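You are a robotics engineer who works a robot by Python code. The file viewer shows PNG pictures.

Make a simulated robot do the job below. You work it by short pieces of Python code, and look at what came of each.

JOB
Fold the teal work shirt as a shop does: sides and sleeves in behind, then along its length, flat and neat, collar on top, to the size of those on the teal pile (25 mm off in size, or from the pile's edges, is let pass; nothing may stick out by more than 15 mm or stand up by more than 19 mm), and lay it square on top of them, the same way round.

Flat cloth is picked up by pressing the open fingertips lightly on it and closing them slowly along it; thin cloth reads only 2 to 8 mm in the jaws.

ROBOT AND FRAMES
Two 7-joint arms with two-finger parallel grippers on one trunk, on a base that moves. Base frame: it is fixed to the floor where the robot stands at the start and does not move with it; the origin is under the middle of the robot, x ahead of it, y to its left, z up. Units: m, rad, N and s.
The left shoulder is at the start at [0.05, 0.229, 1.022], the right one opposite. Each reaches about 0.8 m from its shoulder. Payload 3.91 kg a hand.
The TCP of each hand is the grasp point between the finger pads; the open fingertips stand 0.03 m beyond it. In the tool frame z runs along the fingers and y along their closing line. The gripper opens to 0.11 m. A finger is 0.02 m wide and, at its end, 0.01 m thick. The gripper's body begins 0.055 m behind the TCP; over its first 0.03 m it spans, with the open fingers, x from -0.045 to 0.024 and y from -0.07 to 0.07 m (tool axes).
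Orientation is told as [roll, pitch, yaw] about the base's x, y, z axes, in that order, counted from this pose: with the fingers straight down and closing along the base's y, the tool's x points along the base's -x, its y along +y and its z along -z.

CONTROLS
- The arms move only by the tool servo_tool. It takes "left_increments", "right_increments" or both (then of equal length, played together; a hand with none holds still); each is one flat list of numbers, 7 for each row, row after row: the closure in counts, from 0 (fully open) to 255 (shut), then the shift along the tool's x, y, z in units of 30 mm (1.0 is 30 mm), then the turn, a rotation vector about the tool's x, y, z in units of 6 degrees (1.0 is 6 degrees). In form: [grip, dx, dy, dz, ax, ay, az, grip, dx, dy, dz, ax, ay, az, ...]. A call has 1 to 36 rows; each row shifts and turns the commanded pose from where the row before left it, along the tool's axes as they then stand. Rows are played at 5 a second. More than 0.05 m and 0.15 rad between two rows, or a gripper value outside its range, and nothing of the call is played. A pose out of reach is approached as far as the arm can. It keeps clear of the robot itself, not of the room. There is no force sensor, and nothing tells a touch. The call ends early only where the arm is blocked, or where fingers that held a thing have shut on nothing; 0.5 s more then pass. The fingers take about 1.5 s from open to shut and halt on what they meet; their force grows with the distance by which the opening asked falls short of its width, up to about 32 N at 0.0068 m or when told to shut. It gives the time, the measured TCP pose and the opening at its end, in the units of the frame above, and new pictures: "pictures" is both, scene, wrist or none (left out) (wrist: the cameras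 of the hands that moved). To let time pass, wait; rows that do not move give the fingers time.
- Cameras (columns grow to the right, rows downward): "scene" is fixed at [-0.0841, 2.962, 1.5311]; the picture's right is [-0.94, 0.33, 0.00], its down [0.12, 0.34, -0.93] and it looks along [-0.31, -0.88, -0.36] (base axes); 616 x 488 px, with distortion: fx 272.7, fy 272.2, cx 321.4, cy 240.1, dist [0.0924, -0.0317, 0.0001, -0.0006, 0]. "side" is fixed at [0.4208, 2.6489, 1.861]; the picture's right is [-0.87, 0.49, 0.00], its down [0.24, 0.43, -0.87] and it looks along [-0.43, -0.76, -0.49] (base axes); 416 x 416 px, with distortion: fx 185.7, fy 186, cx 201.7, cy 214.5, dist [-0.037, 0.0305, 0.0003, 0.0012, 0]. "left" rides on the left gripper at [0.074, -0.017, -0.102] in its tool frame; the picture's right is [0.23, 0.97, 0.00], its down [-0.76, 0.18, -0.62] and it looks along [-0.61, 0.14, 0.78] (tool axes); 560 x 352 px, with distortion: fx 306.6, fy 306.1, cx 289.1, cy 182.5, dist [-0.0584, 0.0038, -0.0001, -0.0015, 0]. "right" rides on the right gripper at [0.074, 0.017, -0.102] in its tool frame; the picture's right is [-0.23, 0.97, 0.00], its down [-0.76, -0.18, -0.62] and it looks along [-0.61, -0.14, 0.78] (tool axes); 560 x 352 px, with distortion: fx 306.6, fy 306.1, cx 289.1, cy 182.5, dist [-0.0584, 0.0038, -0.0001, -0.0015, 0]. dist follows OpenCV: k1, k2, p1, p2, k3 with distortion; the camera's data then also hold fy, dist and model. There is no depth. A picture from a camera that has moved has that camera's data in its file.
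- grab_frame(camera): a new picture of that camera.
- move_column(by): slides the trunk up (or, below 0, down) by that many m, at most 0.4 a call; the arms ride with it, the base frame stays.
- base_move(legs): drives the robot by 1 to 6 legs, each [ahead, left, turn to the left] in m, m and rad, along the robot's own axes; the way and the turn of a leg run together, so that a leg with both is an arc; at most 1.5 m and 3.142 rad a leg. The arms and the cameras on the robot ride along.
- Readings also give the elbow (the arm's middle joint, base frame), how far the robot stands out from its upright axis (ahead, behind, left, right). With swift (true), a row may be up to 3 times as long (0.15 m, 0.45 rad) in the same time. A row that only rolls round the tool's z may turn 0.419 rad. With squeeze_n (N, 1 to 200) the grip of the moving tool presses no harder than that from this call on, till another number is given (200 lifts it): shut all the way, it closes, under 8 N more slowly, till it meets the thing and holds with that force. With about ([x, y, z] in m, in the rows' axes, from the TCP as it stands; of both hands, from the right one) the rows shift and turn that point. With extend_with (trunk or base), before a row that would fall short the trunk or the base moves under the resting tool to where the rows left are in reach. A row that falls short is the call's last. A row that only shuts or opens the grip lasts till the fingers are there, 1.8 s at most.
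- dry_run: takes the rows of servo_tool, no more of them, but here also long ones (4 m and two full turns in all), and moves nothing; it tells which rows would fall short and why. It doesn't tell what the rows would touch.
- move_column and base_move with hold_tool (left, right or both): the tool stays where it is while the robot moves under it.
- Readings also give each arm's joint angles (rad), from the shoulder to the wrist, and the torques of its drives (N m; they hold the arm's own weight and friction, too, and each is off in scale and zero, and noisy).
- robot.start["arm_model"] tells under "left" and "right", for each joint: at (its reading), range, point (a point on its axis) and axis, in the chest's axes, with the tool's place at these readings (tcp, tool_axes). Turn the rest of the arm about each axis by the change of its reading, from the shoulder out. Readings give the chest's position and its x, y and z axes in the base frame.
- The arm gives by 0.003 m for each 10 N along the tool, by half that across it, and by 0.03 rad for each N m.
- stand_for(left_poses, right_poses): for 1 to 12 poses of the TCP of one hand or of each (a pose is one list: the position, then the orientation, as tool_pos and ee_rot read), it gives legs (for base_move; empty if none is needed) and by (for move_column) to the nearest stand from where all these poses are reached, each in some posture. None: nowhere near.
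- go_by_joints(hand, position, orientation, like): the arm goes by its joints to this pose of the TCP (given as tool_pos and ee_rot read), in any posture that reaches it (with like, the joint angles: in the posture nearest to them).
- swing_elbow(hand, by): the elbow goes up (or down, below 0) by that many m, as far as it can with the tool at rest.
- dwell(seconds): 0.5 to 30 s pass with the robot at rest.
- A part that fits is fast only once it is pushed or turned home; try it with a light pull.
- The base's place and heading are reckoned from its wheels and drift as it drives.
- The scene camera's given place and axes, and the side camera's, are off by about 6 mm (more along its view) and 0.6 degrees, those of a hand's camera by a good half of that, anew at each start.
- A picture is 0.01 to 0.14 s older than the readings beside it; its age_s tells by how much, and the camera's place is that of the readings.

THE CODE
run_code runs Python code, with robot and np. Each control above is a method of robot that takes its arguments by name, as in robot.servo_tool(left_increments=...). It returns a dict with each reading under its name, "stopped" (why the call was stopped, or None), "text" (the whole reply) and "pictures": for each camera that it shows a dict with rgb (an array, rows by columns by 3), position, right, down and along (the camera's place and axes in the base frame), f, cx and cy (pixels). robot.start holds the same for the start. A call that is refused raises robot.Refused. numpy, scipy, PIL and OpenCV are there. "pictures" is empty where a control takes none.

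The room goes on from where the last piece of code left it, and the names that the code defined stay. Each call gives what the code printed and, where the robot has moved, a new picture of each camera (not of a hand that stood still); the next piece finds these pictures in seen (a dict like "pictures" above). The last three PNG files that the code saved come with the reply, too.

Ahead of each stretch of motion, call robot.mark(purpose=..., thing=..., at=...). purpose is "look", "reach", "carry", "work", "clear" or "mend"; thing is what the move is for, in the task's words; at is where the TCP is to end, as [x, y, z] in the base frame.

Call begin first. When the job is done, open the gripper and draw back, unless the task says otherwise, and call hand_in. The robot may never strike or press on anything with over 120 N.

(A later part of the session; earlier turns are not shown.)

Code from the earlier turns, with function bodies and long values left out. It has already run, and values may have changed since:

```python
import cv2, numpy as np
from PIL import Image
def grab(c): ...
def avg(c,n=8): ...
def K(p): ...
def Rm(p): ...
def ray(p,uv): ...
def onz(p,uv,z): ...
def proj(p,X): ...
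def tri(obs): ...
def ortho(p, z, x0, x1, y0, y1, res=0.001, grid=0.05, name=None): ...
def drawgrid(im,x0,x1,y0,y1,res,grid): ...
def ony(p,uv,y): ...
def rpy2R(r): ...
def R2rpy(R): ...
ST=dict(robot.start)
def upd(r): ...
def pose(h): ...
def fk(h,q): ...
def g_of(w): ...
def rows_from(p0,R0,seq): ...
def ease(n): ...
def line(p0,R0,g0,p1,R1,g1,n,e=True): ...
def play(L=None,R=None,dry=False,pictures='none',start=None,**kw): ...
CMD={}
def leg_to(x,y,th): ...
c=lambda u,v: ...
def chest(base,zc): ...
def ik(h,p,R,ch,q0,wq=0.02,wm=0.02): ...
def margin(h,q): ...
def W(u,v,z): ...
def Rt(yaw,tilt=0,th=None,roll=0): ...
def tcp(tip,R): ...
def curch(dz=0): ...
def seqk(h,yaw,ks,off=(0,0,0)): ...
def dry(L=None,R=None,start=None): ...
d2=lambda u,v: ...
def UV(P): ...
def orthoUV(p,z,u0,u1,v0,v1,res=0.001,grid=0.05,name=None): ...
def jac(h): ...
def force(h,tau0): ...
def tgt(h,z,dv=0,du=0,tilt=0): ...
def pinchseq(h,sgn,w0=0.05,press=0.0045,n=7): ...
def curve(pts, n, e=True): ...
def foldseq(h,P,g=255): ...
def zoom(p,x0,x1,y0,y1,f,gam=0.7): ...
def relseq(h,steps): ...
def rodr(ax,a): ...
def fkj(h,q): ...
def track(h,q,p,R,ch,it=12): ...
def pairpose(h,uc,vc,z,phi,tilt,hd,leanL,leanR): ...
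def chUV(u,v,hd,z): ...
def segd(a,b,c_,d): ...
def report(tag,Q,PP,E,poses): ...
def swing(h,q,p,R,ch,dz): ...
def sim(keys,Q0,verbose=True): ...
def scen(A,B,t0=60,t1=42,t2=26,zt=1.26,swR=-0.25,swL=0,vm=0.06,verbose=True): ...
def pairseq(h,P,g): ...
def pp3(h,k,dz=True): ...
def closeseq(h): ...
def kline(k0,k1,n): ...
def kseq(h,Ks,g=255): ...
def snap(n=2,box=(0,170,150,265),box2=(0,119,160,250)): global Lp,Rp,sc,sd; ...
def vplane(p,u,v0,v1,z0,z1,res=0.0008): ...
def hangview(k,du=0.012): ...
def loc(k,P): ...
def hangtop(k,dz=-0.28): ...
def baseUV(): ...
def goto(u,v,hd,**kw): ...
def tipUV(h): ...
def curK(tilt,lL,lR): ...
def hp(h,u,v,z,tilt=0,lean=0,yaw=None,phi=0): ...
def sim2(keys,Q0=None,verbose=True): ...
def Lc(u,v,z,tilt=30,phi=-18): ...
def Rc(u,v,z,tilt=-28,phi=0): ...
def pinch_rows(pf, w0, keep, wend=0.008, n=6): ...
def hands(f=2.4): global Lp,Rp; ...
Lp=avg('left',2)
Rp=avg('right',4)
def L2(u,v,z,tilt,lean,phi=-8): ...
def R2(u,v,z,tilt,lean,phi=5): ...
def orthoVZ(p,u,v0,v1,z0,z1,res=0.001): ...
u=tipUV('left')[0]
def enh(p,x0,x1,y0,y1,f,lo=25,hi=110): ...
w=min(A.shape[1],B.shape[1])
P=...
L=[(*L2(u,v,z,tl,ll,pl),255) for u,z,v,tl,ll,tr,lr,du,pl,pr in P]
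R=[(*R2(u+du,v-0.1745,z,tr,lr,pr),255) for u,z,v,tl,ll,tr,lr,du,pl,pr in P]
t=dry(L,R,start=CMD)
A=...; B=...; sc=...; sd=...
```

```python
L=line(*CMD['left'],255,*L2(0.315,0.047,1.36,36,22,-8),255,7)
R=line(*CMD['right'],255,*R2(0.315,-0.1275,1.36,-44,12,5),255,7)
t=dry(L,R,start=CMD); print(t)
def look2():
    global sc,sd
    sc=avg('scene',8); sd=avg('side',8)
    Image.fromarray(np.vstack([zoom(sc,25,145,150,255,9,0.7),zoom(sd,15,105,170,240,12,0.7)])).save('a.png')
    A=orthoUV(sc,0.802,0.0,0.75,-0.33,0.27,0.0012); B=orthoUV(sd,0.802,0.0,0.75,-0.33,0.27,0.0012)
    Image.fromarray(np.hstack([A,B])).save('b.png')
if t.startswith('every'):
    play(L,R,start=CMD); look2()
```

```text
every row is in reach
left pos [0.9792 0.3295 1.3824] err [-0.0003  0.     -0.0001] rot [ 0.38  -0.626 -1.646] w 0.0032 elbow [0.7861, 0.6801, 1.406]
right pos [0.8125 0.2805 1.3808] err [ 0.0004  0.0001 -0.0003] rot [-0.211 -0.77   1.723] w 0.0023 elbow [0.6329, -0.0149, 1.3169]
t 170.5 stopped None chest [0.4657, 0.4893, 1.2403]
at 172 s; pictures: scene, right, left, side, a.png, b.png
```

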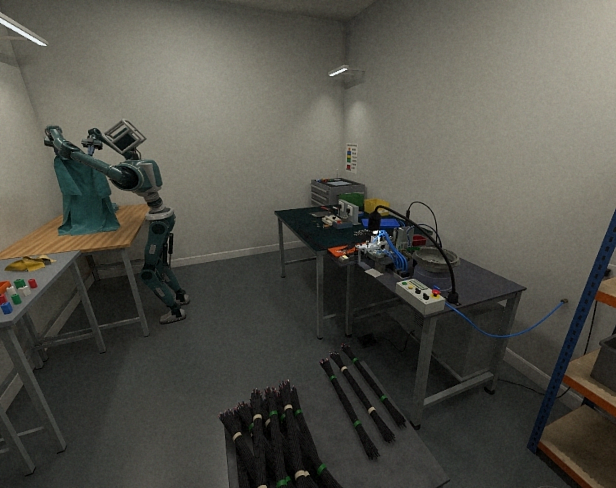

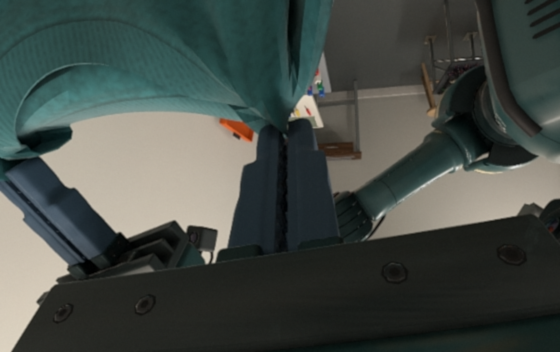

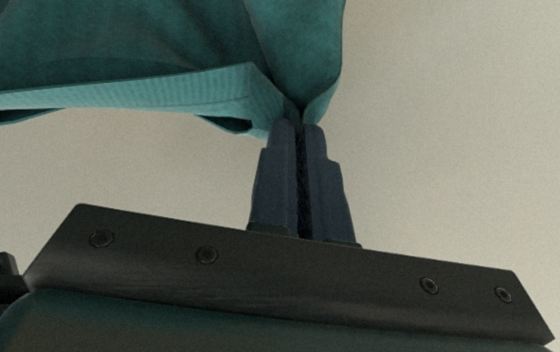

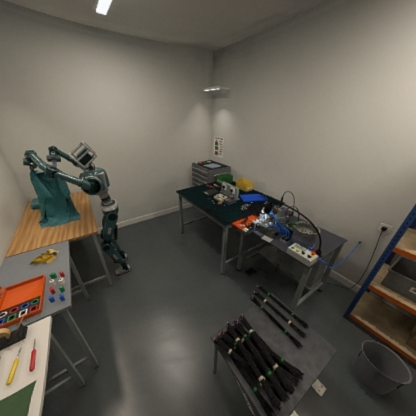

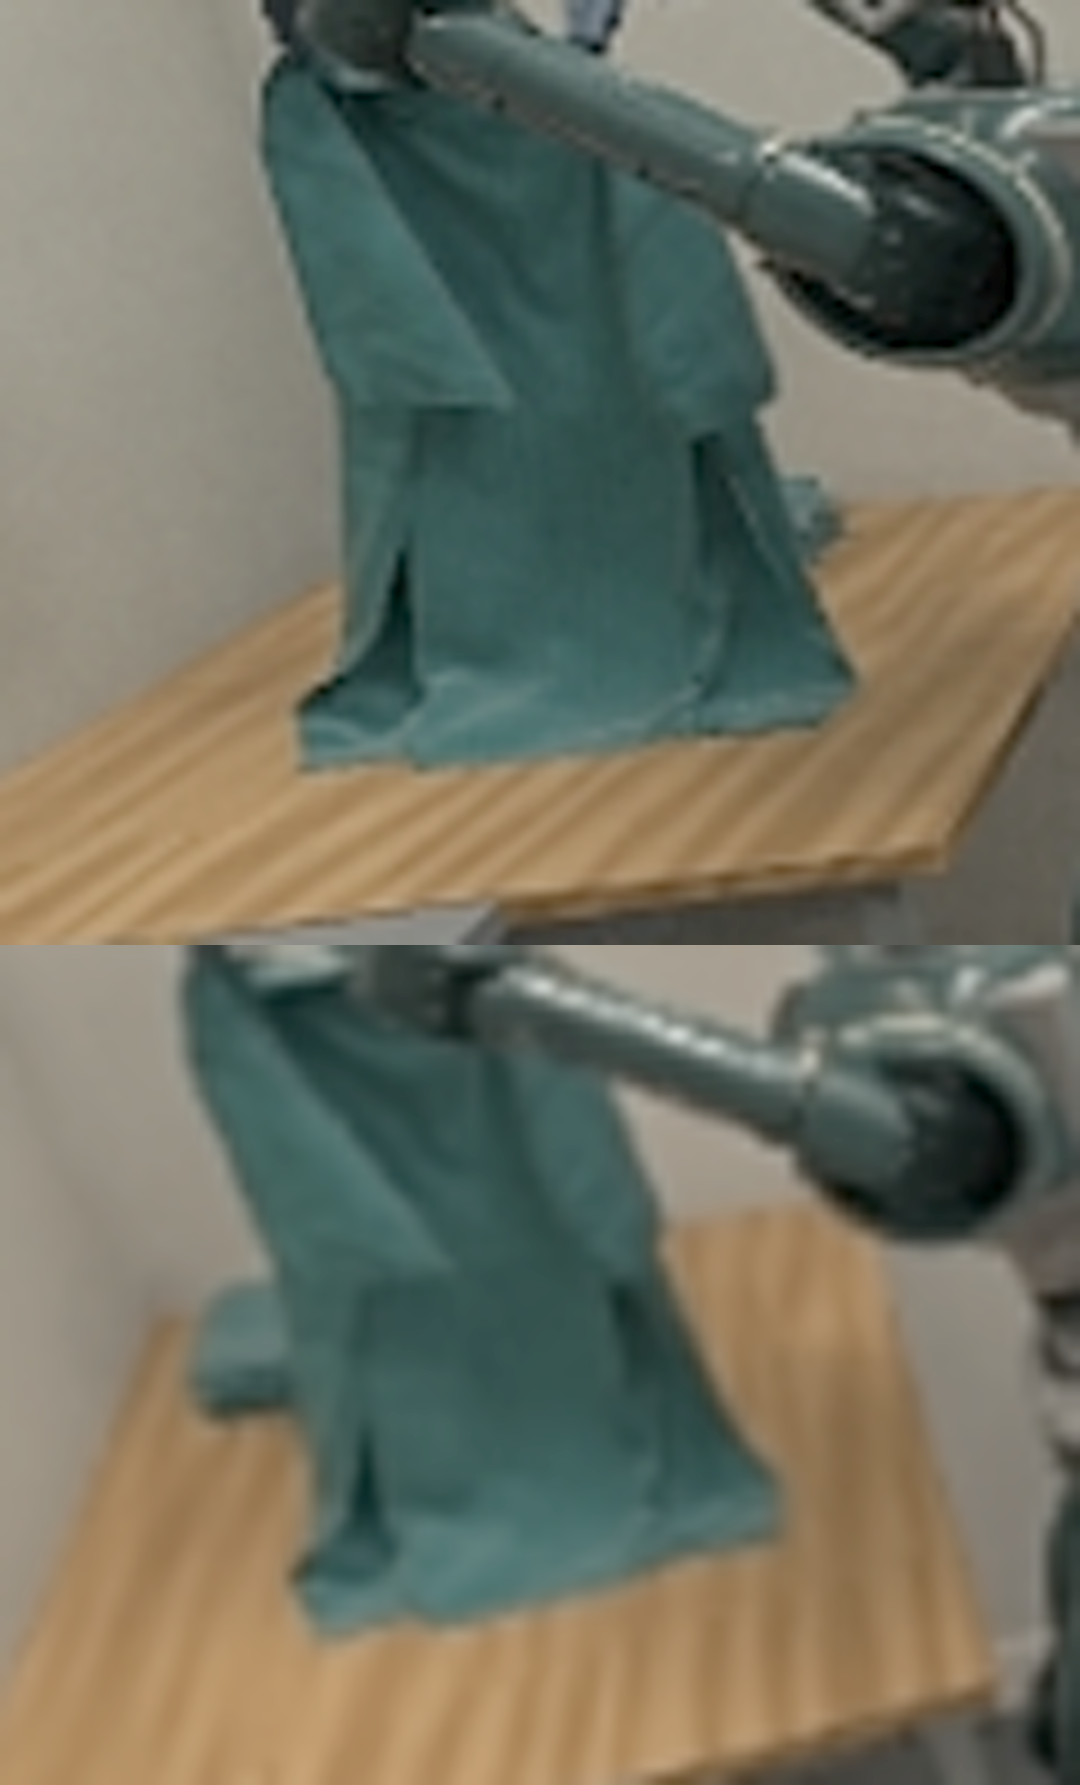

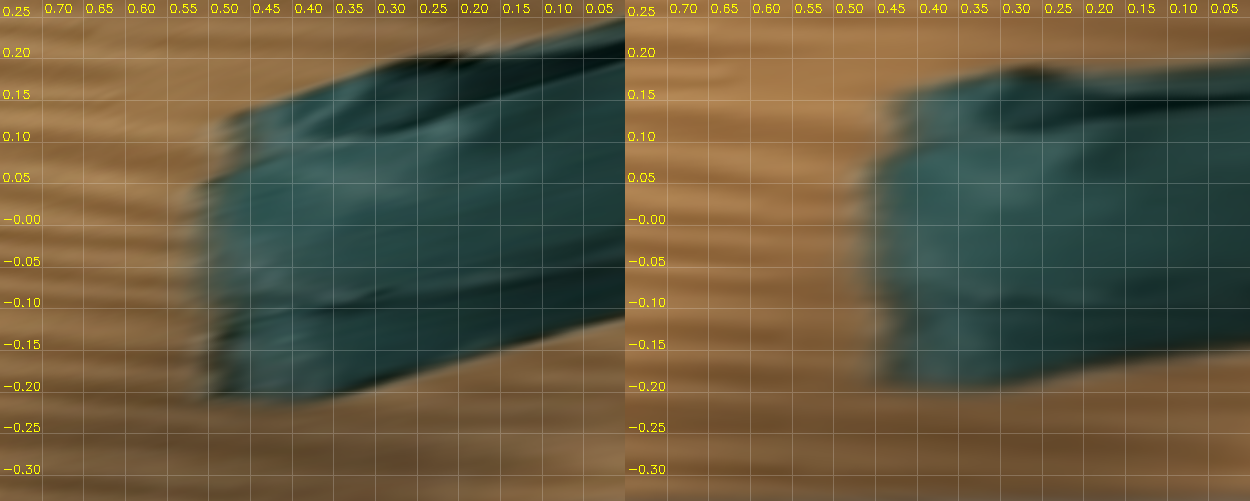

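```python
def pairrows(P,sep=0.1745):
    L=[(*L2(u,v,z,tl,ll,pl),255) for u,z,v,tl,ll,tr,lr,du,pl,pr in P]
    R=[(*R2(u+du,v-sep,z,tr,lr,pr),255) for u,z,v,tl,ll,tr,lr,du,pl,pr in P]
    return L,R
P=curve([[0.315,1.36,0.047,36,22,-44,12,0,-8,5],[0.37,1.45,0.04,42,27,-45,17,0,-7,6],[0.48,1.495,0.035,45,30,-45,20,0,-6,7],[0.705,1.495,0.035,47,32,-47,22,0,-3,8]],20)
L,R=pairrows(P)
t=dry(L,R,start=CMD); print(t)
P2=curve([[0.705,1.495,0.035,47,32,-47,22,0,-3,8],[0.67,1.455,0.04,44,30,-46,20,0,-4,8],[0.57,1.428,0.045,40,26,-45,16,0,-6,7],[0.46,1.365,0.047,35,21,-44,12,0,-7,6],[0.315,1.24,0.047,25,14,-42,5,0,-8,5]],20)
if t.startswith('every'):
    robot.mark(purpose="mend",thing="teal work shirt",at=list(L[-1][0]))
    play(L,R,start=CMD)
    sc=avg('scene',6); sd=avg('side',6)
    Image.fromarray(np.hstack([orthoVZ(sc,0.705,-0.3,0.3,0.72,1.6),orthoVZ(sd,0.705,-0.3,0.3,0.72,1.6)])).save('b.png')
```

```text
every row is in reach
left pos [0.9369 0.7183 1.5116] err [-0.0003 -0.001  -0.0008] rot [ 0.558 -0.819 -1.56 ] w 0.0032 elbow [0.689, 0.939, 1.38]
right pos [0.773  0.6671 1.5131] err [ 0.0009 -0.0007 -0.0009] rot [-0.389 -0.824  1.775] w 0.0023 elbow [0.696, 0.2668, 1.485]
t 176.3 stopped None chest [0.4658, 0.489, 1.2396]
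at 181 s; pictures: scene, right, left, side, b.png
```

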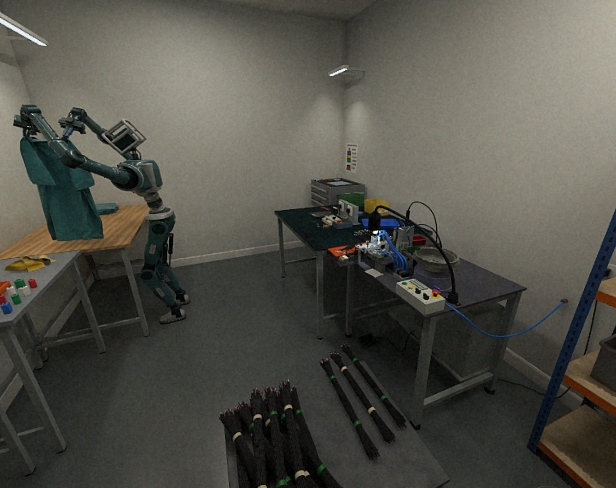

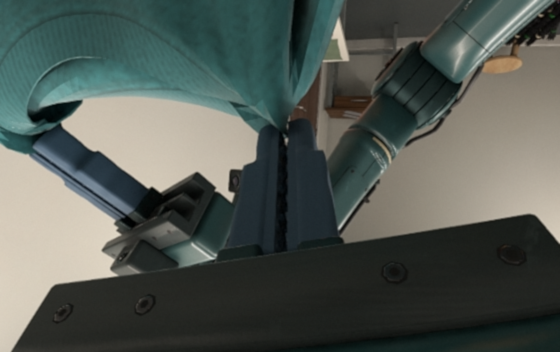

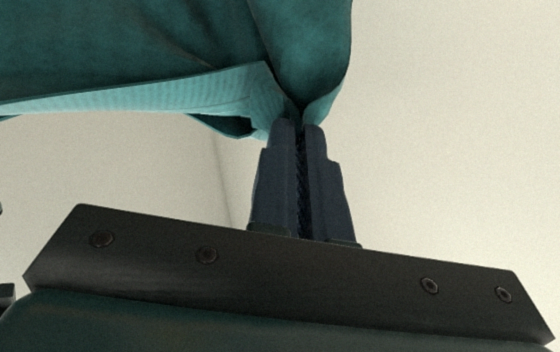

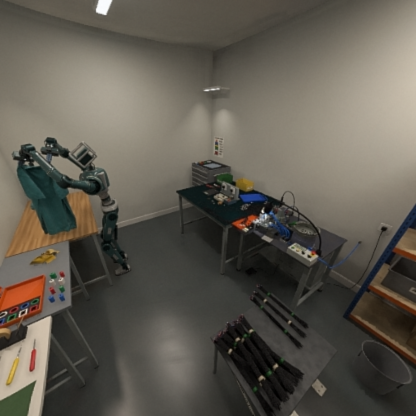

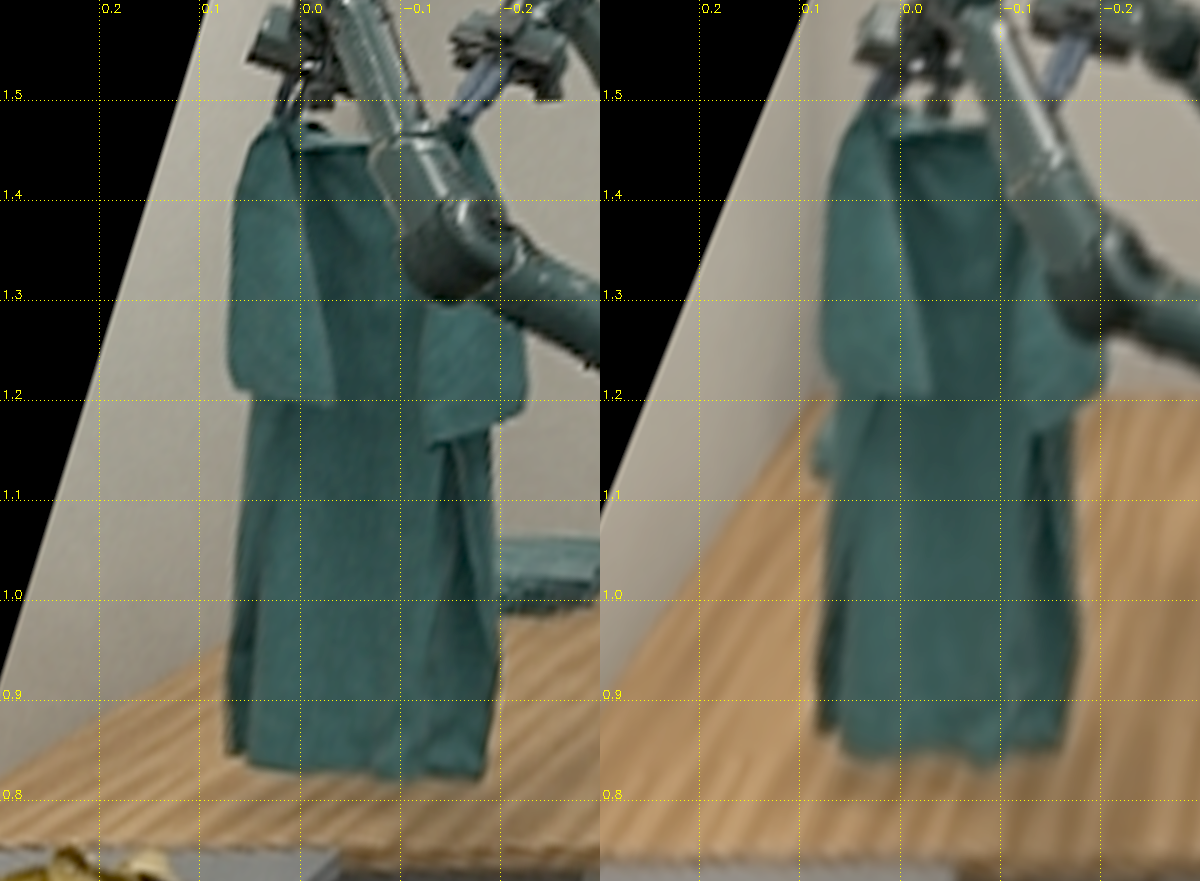

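```python
P2=curve([[0.705,1.495,0.035,47,32,-47,22,0,-3,8],[0.675,1.448,0.04,44,30,-46,20,0,-4,8],[0.575,1.42,0.045,40,26,-45,16,0,-6,7],[0.46,1.355,0.047,35,21,-44,12,0,-7,6],[0.315,1.235,0.047,25,14,-42,5,0,-8,5]],24)
L,R=pairrows(P2)
t=dry(L,R,start=CMD); print(t)
if t.startswith('every'):
    robot.mark(purpose="mend",thing="teal work shirt",at=list(L[-1][0]))
    play(L,R,start=CMD); look2()
```

```text
every row is in reach
left pos [0.9832 0.3253 1.2607] err [ 0.0001  0.0002 -0.0007] rot [ 0.244 -0.442 -1.644] w 0.0032 elbow [0.8071, 0.6669, 1.361]
right pos [0.8153 0.2813 1.2571] err [-0.0003 -0.     -0.0001] rot [-0.089 -0.735  1.717] w 0.0023 elbow [0.614, -0.0311, 1.2748]
t 186.7 stopped None chest [0.4656, 0.4893, 1.2398]
at 188 s; pictures: scene, right, left, side, a.png, b.png
```

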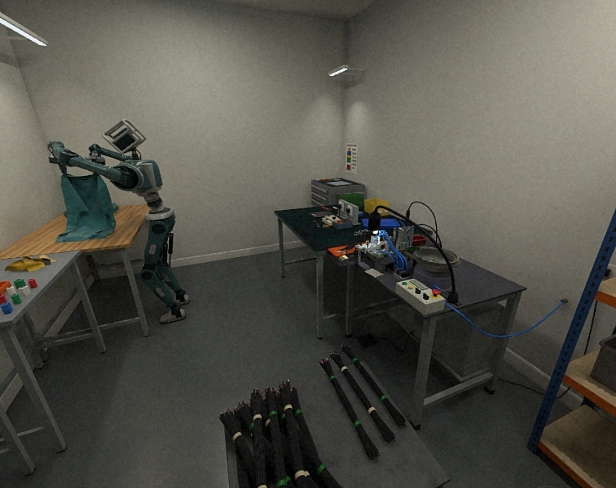

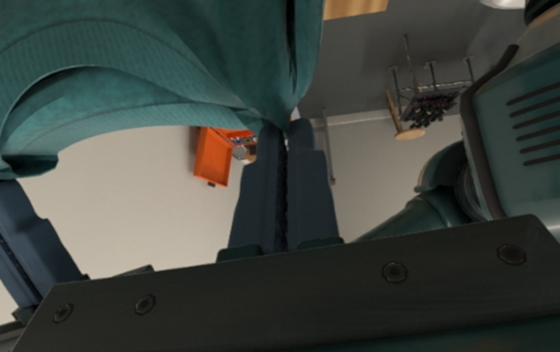

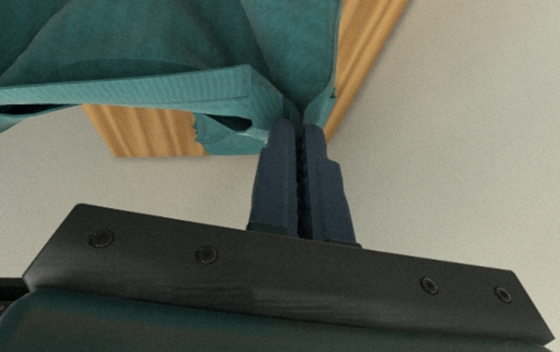

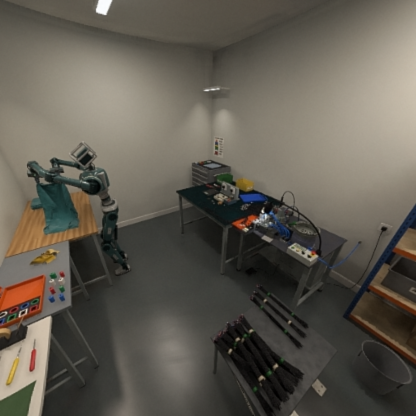

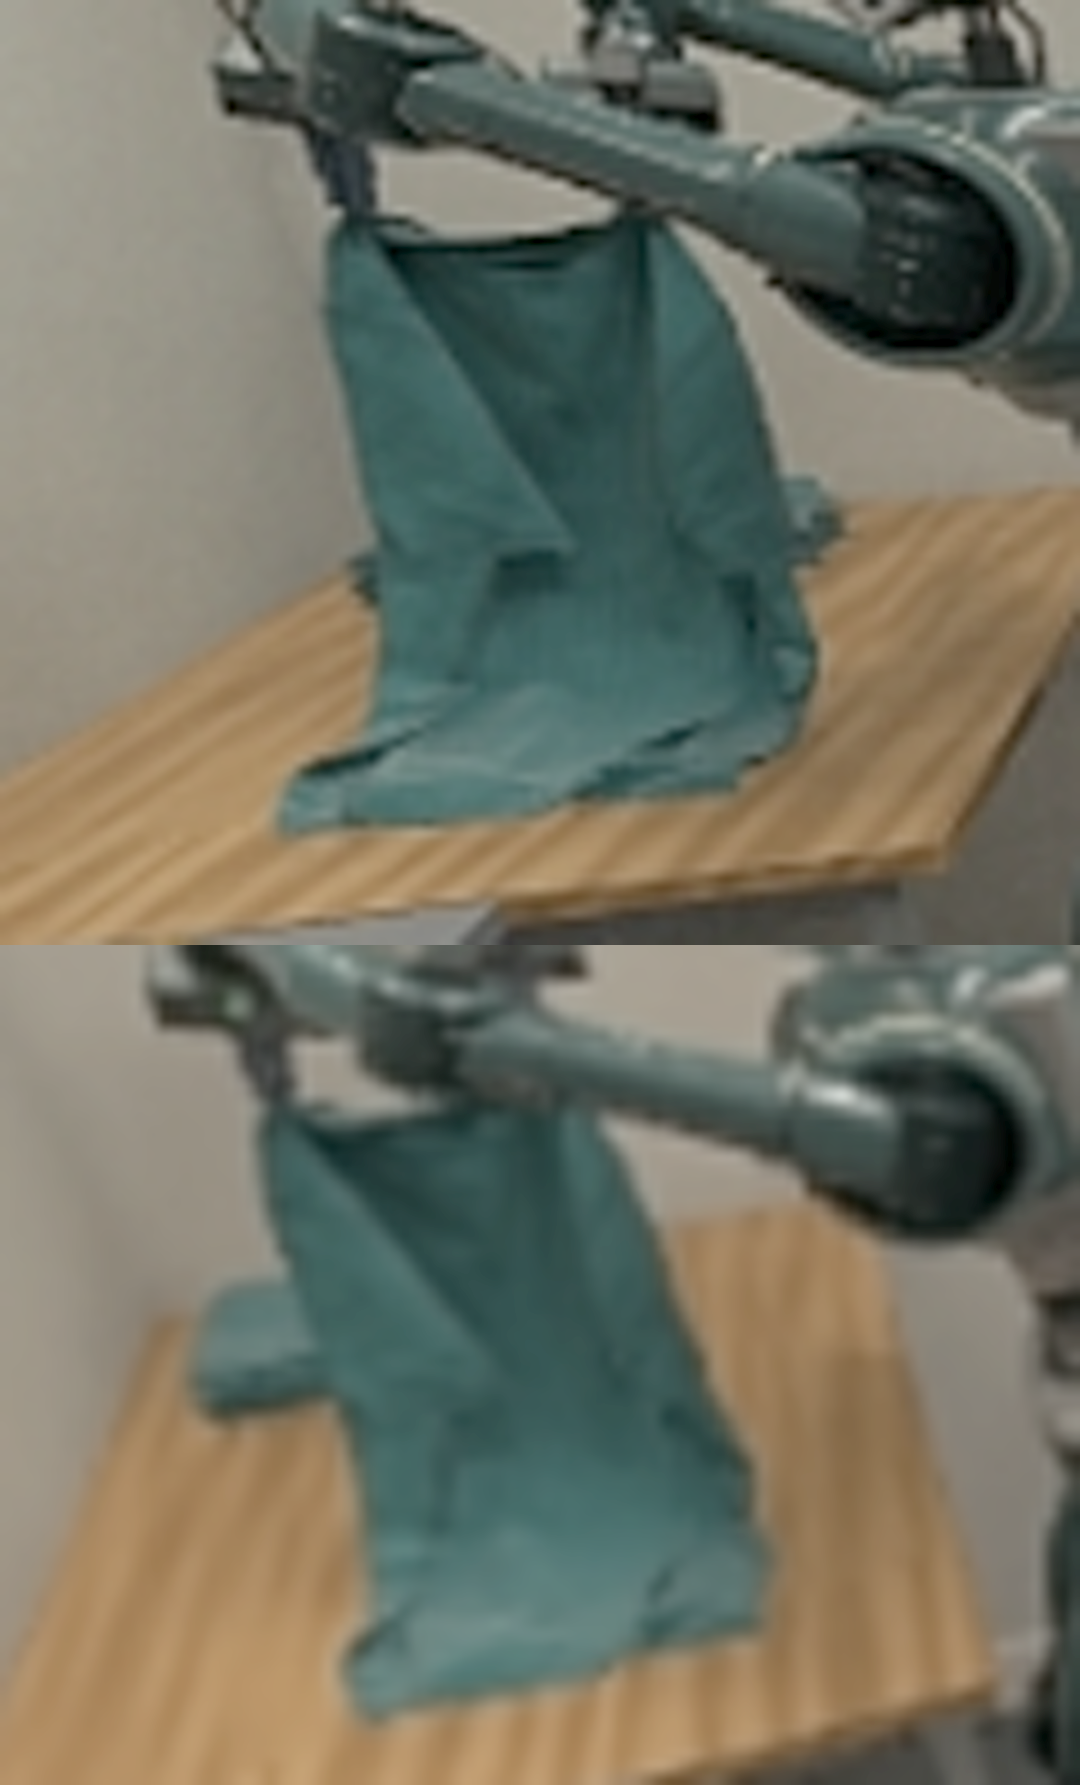

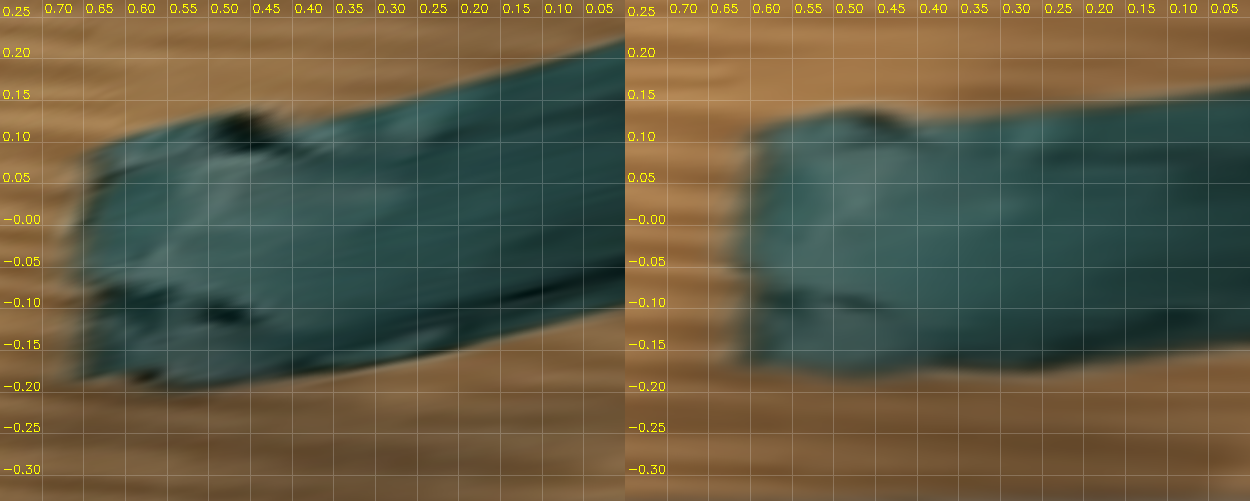

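```python
robot.mark(purpose="mend",thing="teal work shirt",at=list(L2(-0.04,0.047,0.86,12,0)[0]))
goto(0.175,-0.468,-9,hold_tool='both')
print(tipUV('left'),tipUV('right'),ST['left_grip_width'],ST['right_grip_width'])
P3=curve([[0.315,1.235,0.047,25,14,-42,5,0,-8,5],[0.20,1.14,0.047,20,8,-41,3,0,-8,5],[0.07,1.01,0.047,15,3,-40,1,-0.004,-8,5],[-0.005,0.91,0.047,12,0,-39,0,-0.008,-8,5],[-0.035,0.858,0.047,10,0,-38,0,-0.01,-8,5]],22)
L,R=pairrows(P3)
t=dry(L,R,start=CMD); print(t)
if t.startswith('every') and abs(baseUV()[0]-0.175)<0.02:
    play(L,R,start=CMD); snap(4)
    A=orthoUV(sc,0.802,-0.2,0.75,-0.3,0.25,0.001); B=orthoUV(sd,0.802,-0.2,0.75,-0.3,0.25,0.001)
    Image.fromarray(np.vstack([A,B])).save('c.png')
```

```text
base [ 0.1681 -0.4694 -9.0149  1.2402] None t 195.7
[0.3029 0.0454 1.2349] [ 0.3041 -0.1282  1.2346] 0.0032 0.0023
every row is in reach
left pos [ 1.0116 -0.0323  0.8873] err [ 0.0001 -0.0005 -0.0002] rot [ 0.002 -0.174 -1.648] w 0.0031 elbow [0.8159, 0.2112, 1.1582]
right pos [ 0.8404 -0.077   0.8819] err [ 0.0001 -0.0009  0.0003] rot [ 0.    -0.663  1.719] w 0.0023 elbow [0.6549, -0.3658, 1.171]
t 201.0 stopped None chest [0.4828, 0.1335, 1.24]
at 201 s; pictures: scene, right, left, side, a.png, b.png, c.png
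```

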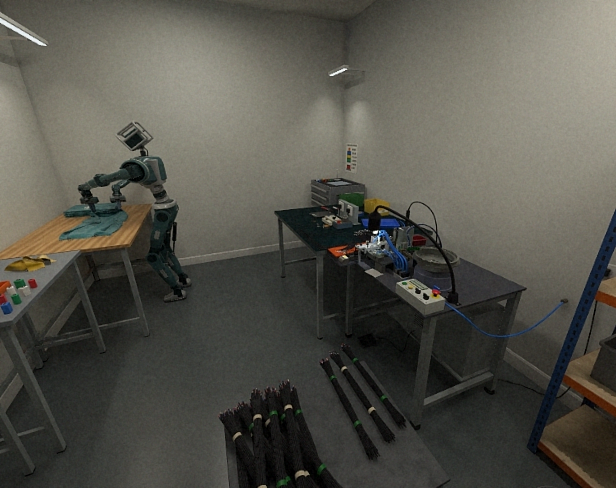

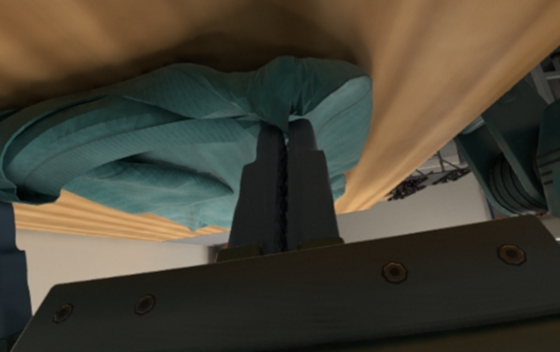

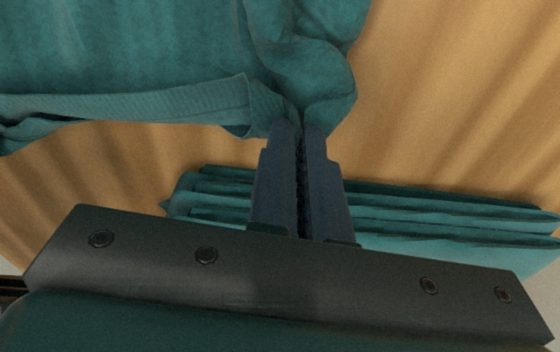

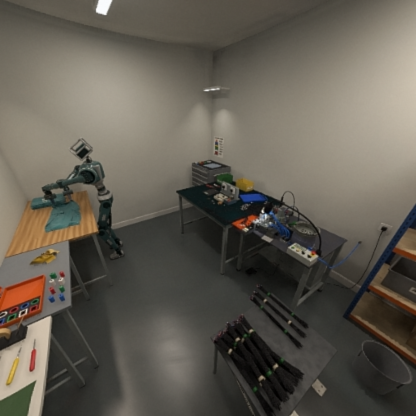

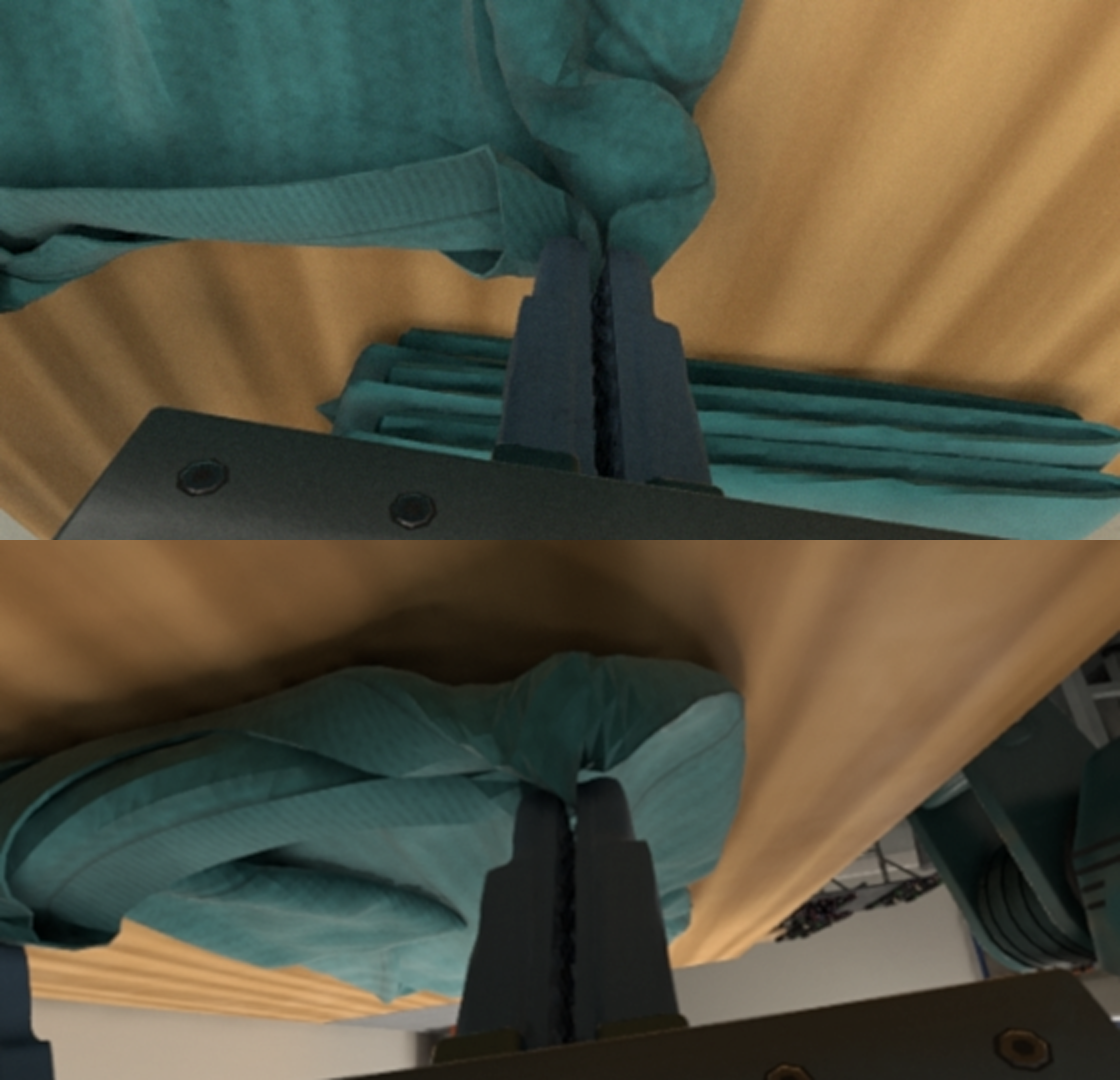

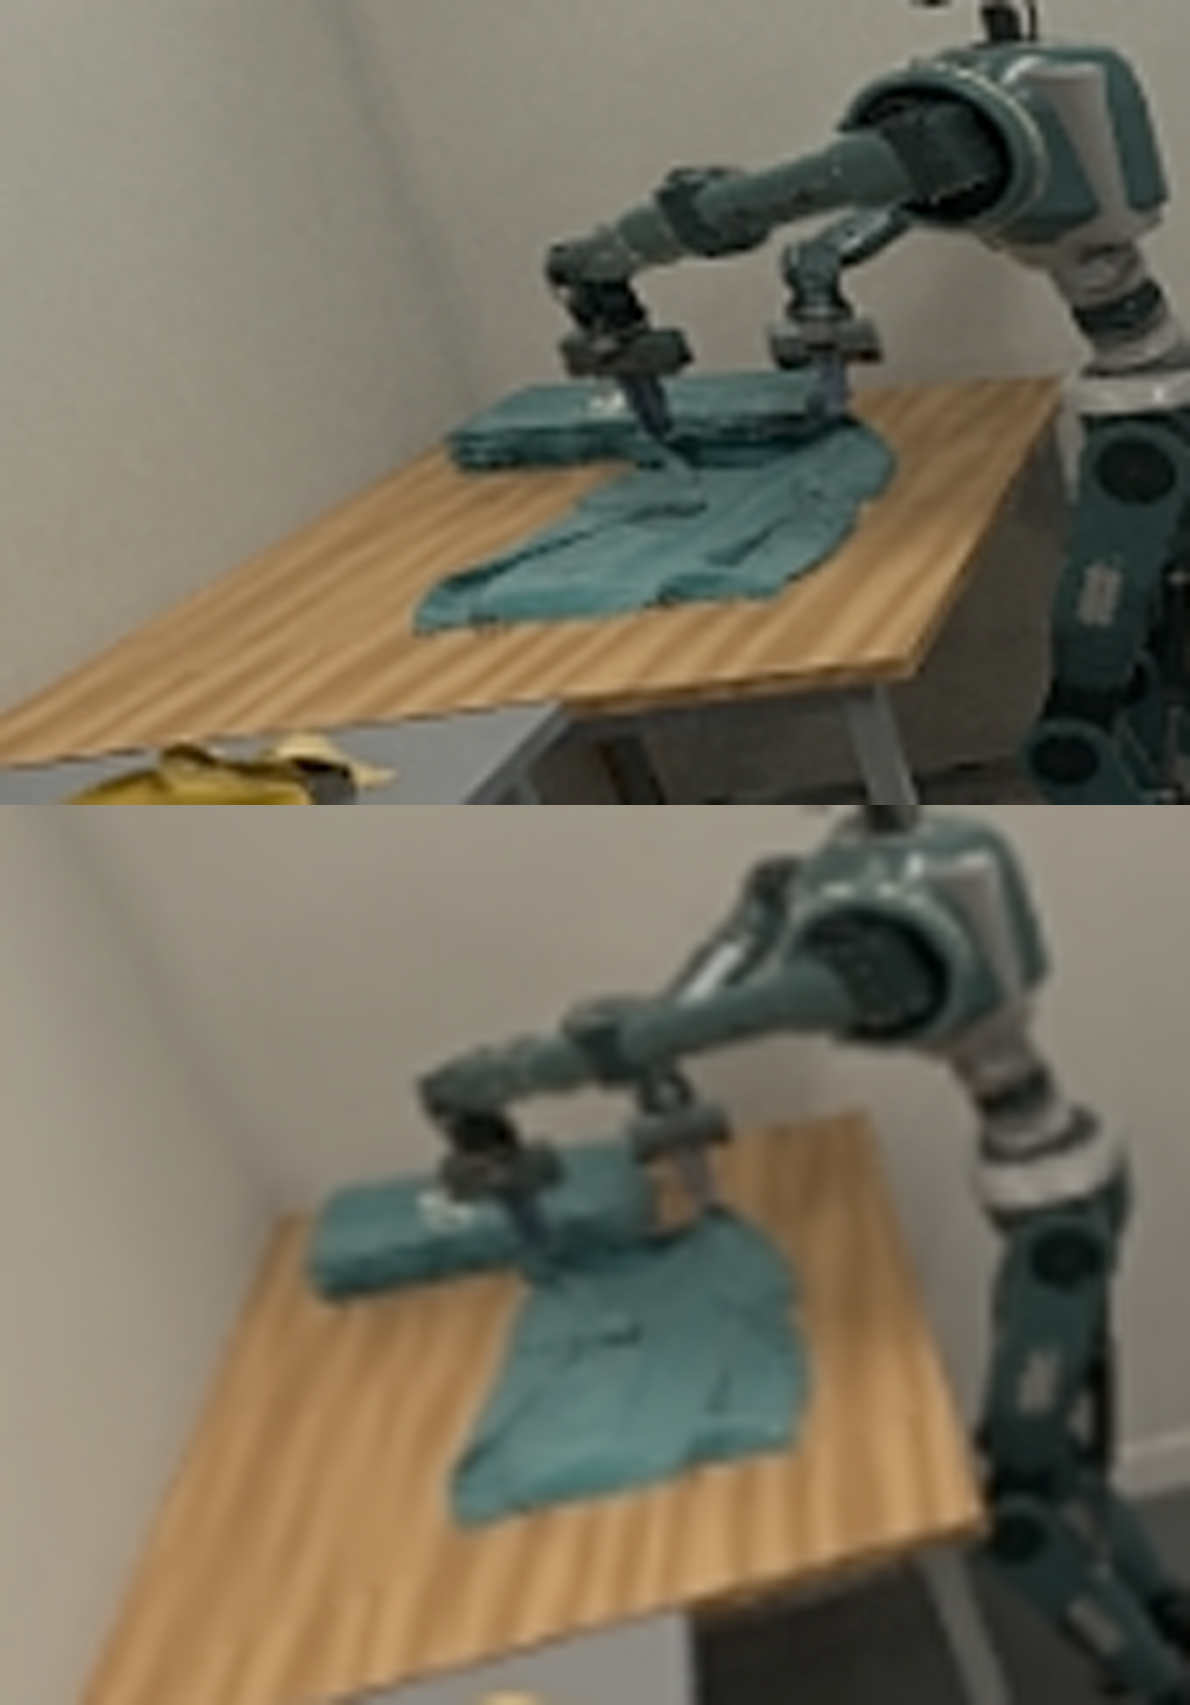

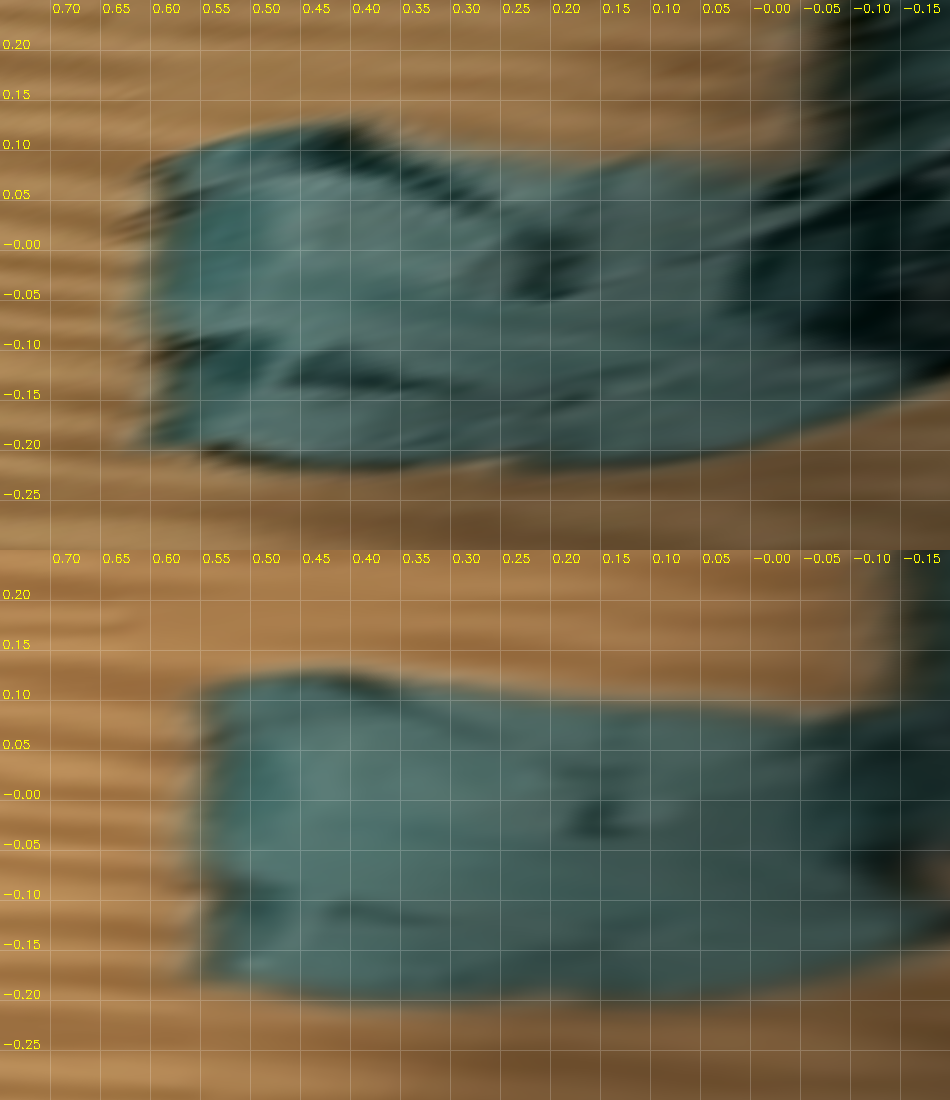

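```python
L=[(*L2(-0.037,0.047,0.85,10,0),g_of(0.012)),(*L2(-0.04,0.047,0.85,10,0),g_of(0.025)),(*L2(-0.043,0.047,0.855,10,0),g_of(0.04))]
R=[(*R2(-0.047,-0.1275,0.85,-38,0),g_of(0.012)),(*R2(-0.05,-0.1275,0.85,-38,0),g_of(0.025)),(*R2(-0.053,-0.1275,0.855,-38,0),g_of(0.04))]
L+=line(*L[-1][:2],g_of(0.04),*L2(-0.035,0.047,0.90,10,0),g_of(0.05),3,False)
R+=line(*R[-1][:2],g_of(0.04),*R2(-0.055,-0.1275,0.90,-34,0),g_of(0.05),3,False)
Lv=L2(0.36,0.0,1.06,-5,0,0); Rv=R2(-0.01,-0.08,1.06,3,0,0)
L+=line(*L[-1][:2],g_of(0.05),*Lv,g_of(0.05),16)
R+=line(*R[-1][:2],g_of(0.05),*Rv,g_of(0.05),16)
t=dry(L,R,start=CMD); print(t)
if t.startswith('every'):
    robot.mark(purpose="clear",thing="teal work shirt",at=list(Lv[0]))
    play(L,R,start=CMD); snap(4)
    A=orthoUV(Lp,0.803,-0.2,0.75,-0.33,0.25,0.001); B=orthoUV(Rp,0.803,-0.2,0.75,-0.33,0.25,0.001)
    Image.fromarray(np.vstack([A,B])).save('c.png')
```

```text
every row is in reach
left pos [0.9396 0.3523 1.0901] err [-0.0003  0.0006  0.0002] rot [-0.003  0.084 -1.51 ] w 0.0497 elbow [0.7689, 0.581, 1.255]
right pos [ 0.882  -0.0185  1.0902] err [-0.0007 -0.0001  0.0002] rot [0.005 0.052 1.637] w 0.0502 elbow [0.754, -0.2779, 1.313]
t 206.2 stopped None chest [0.4829, 0.1336, 1.2399]
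at 206 s; pictures: scene, right, left, side, a.png, b.png, c.png
```

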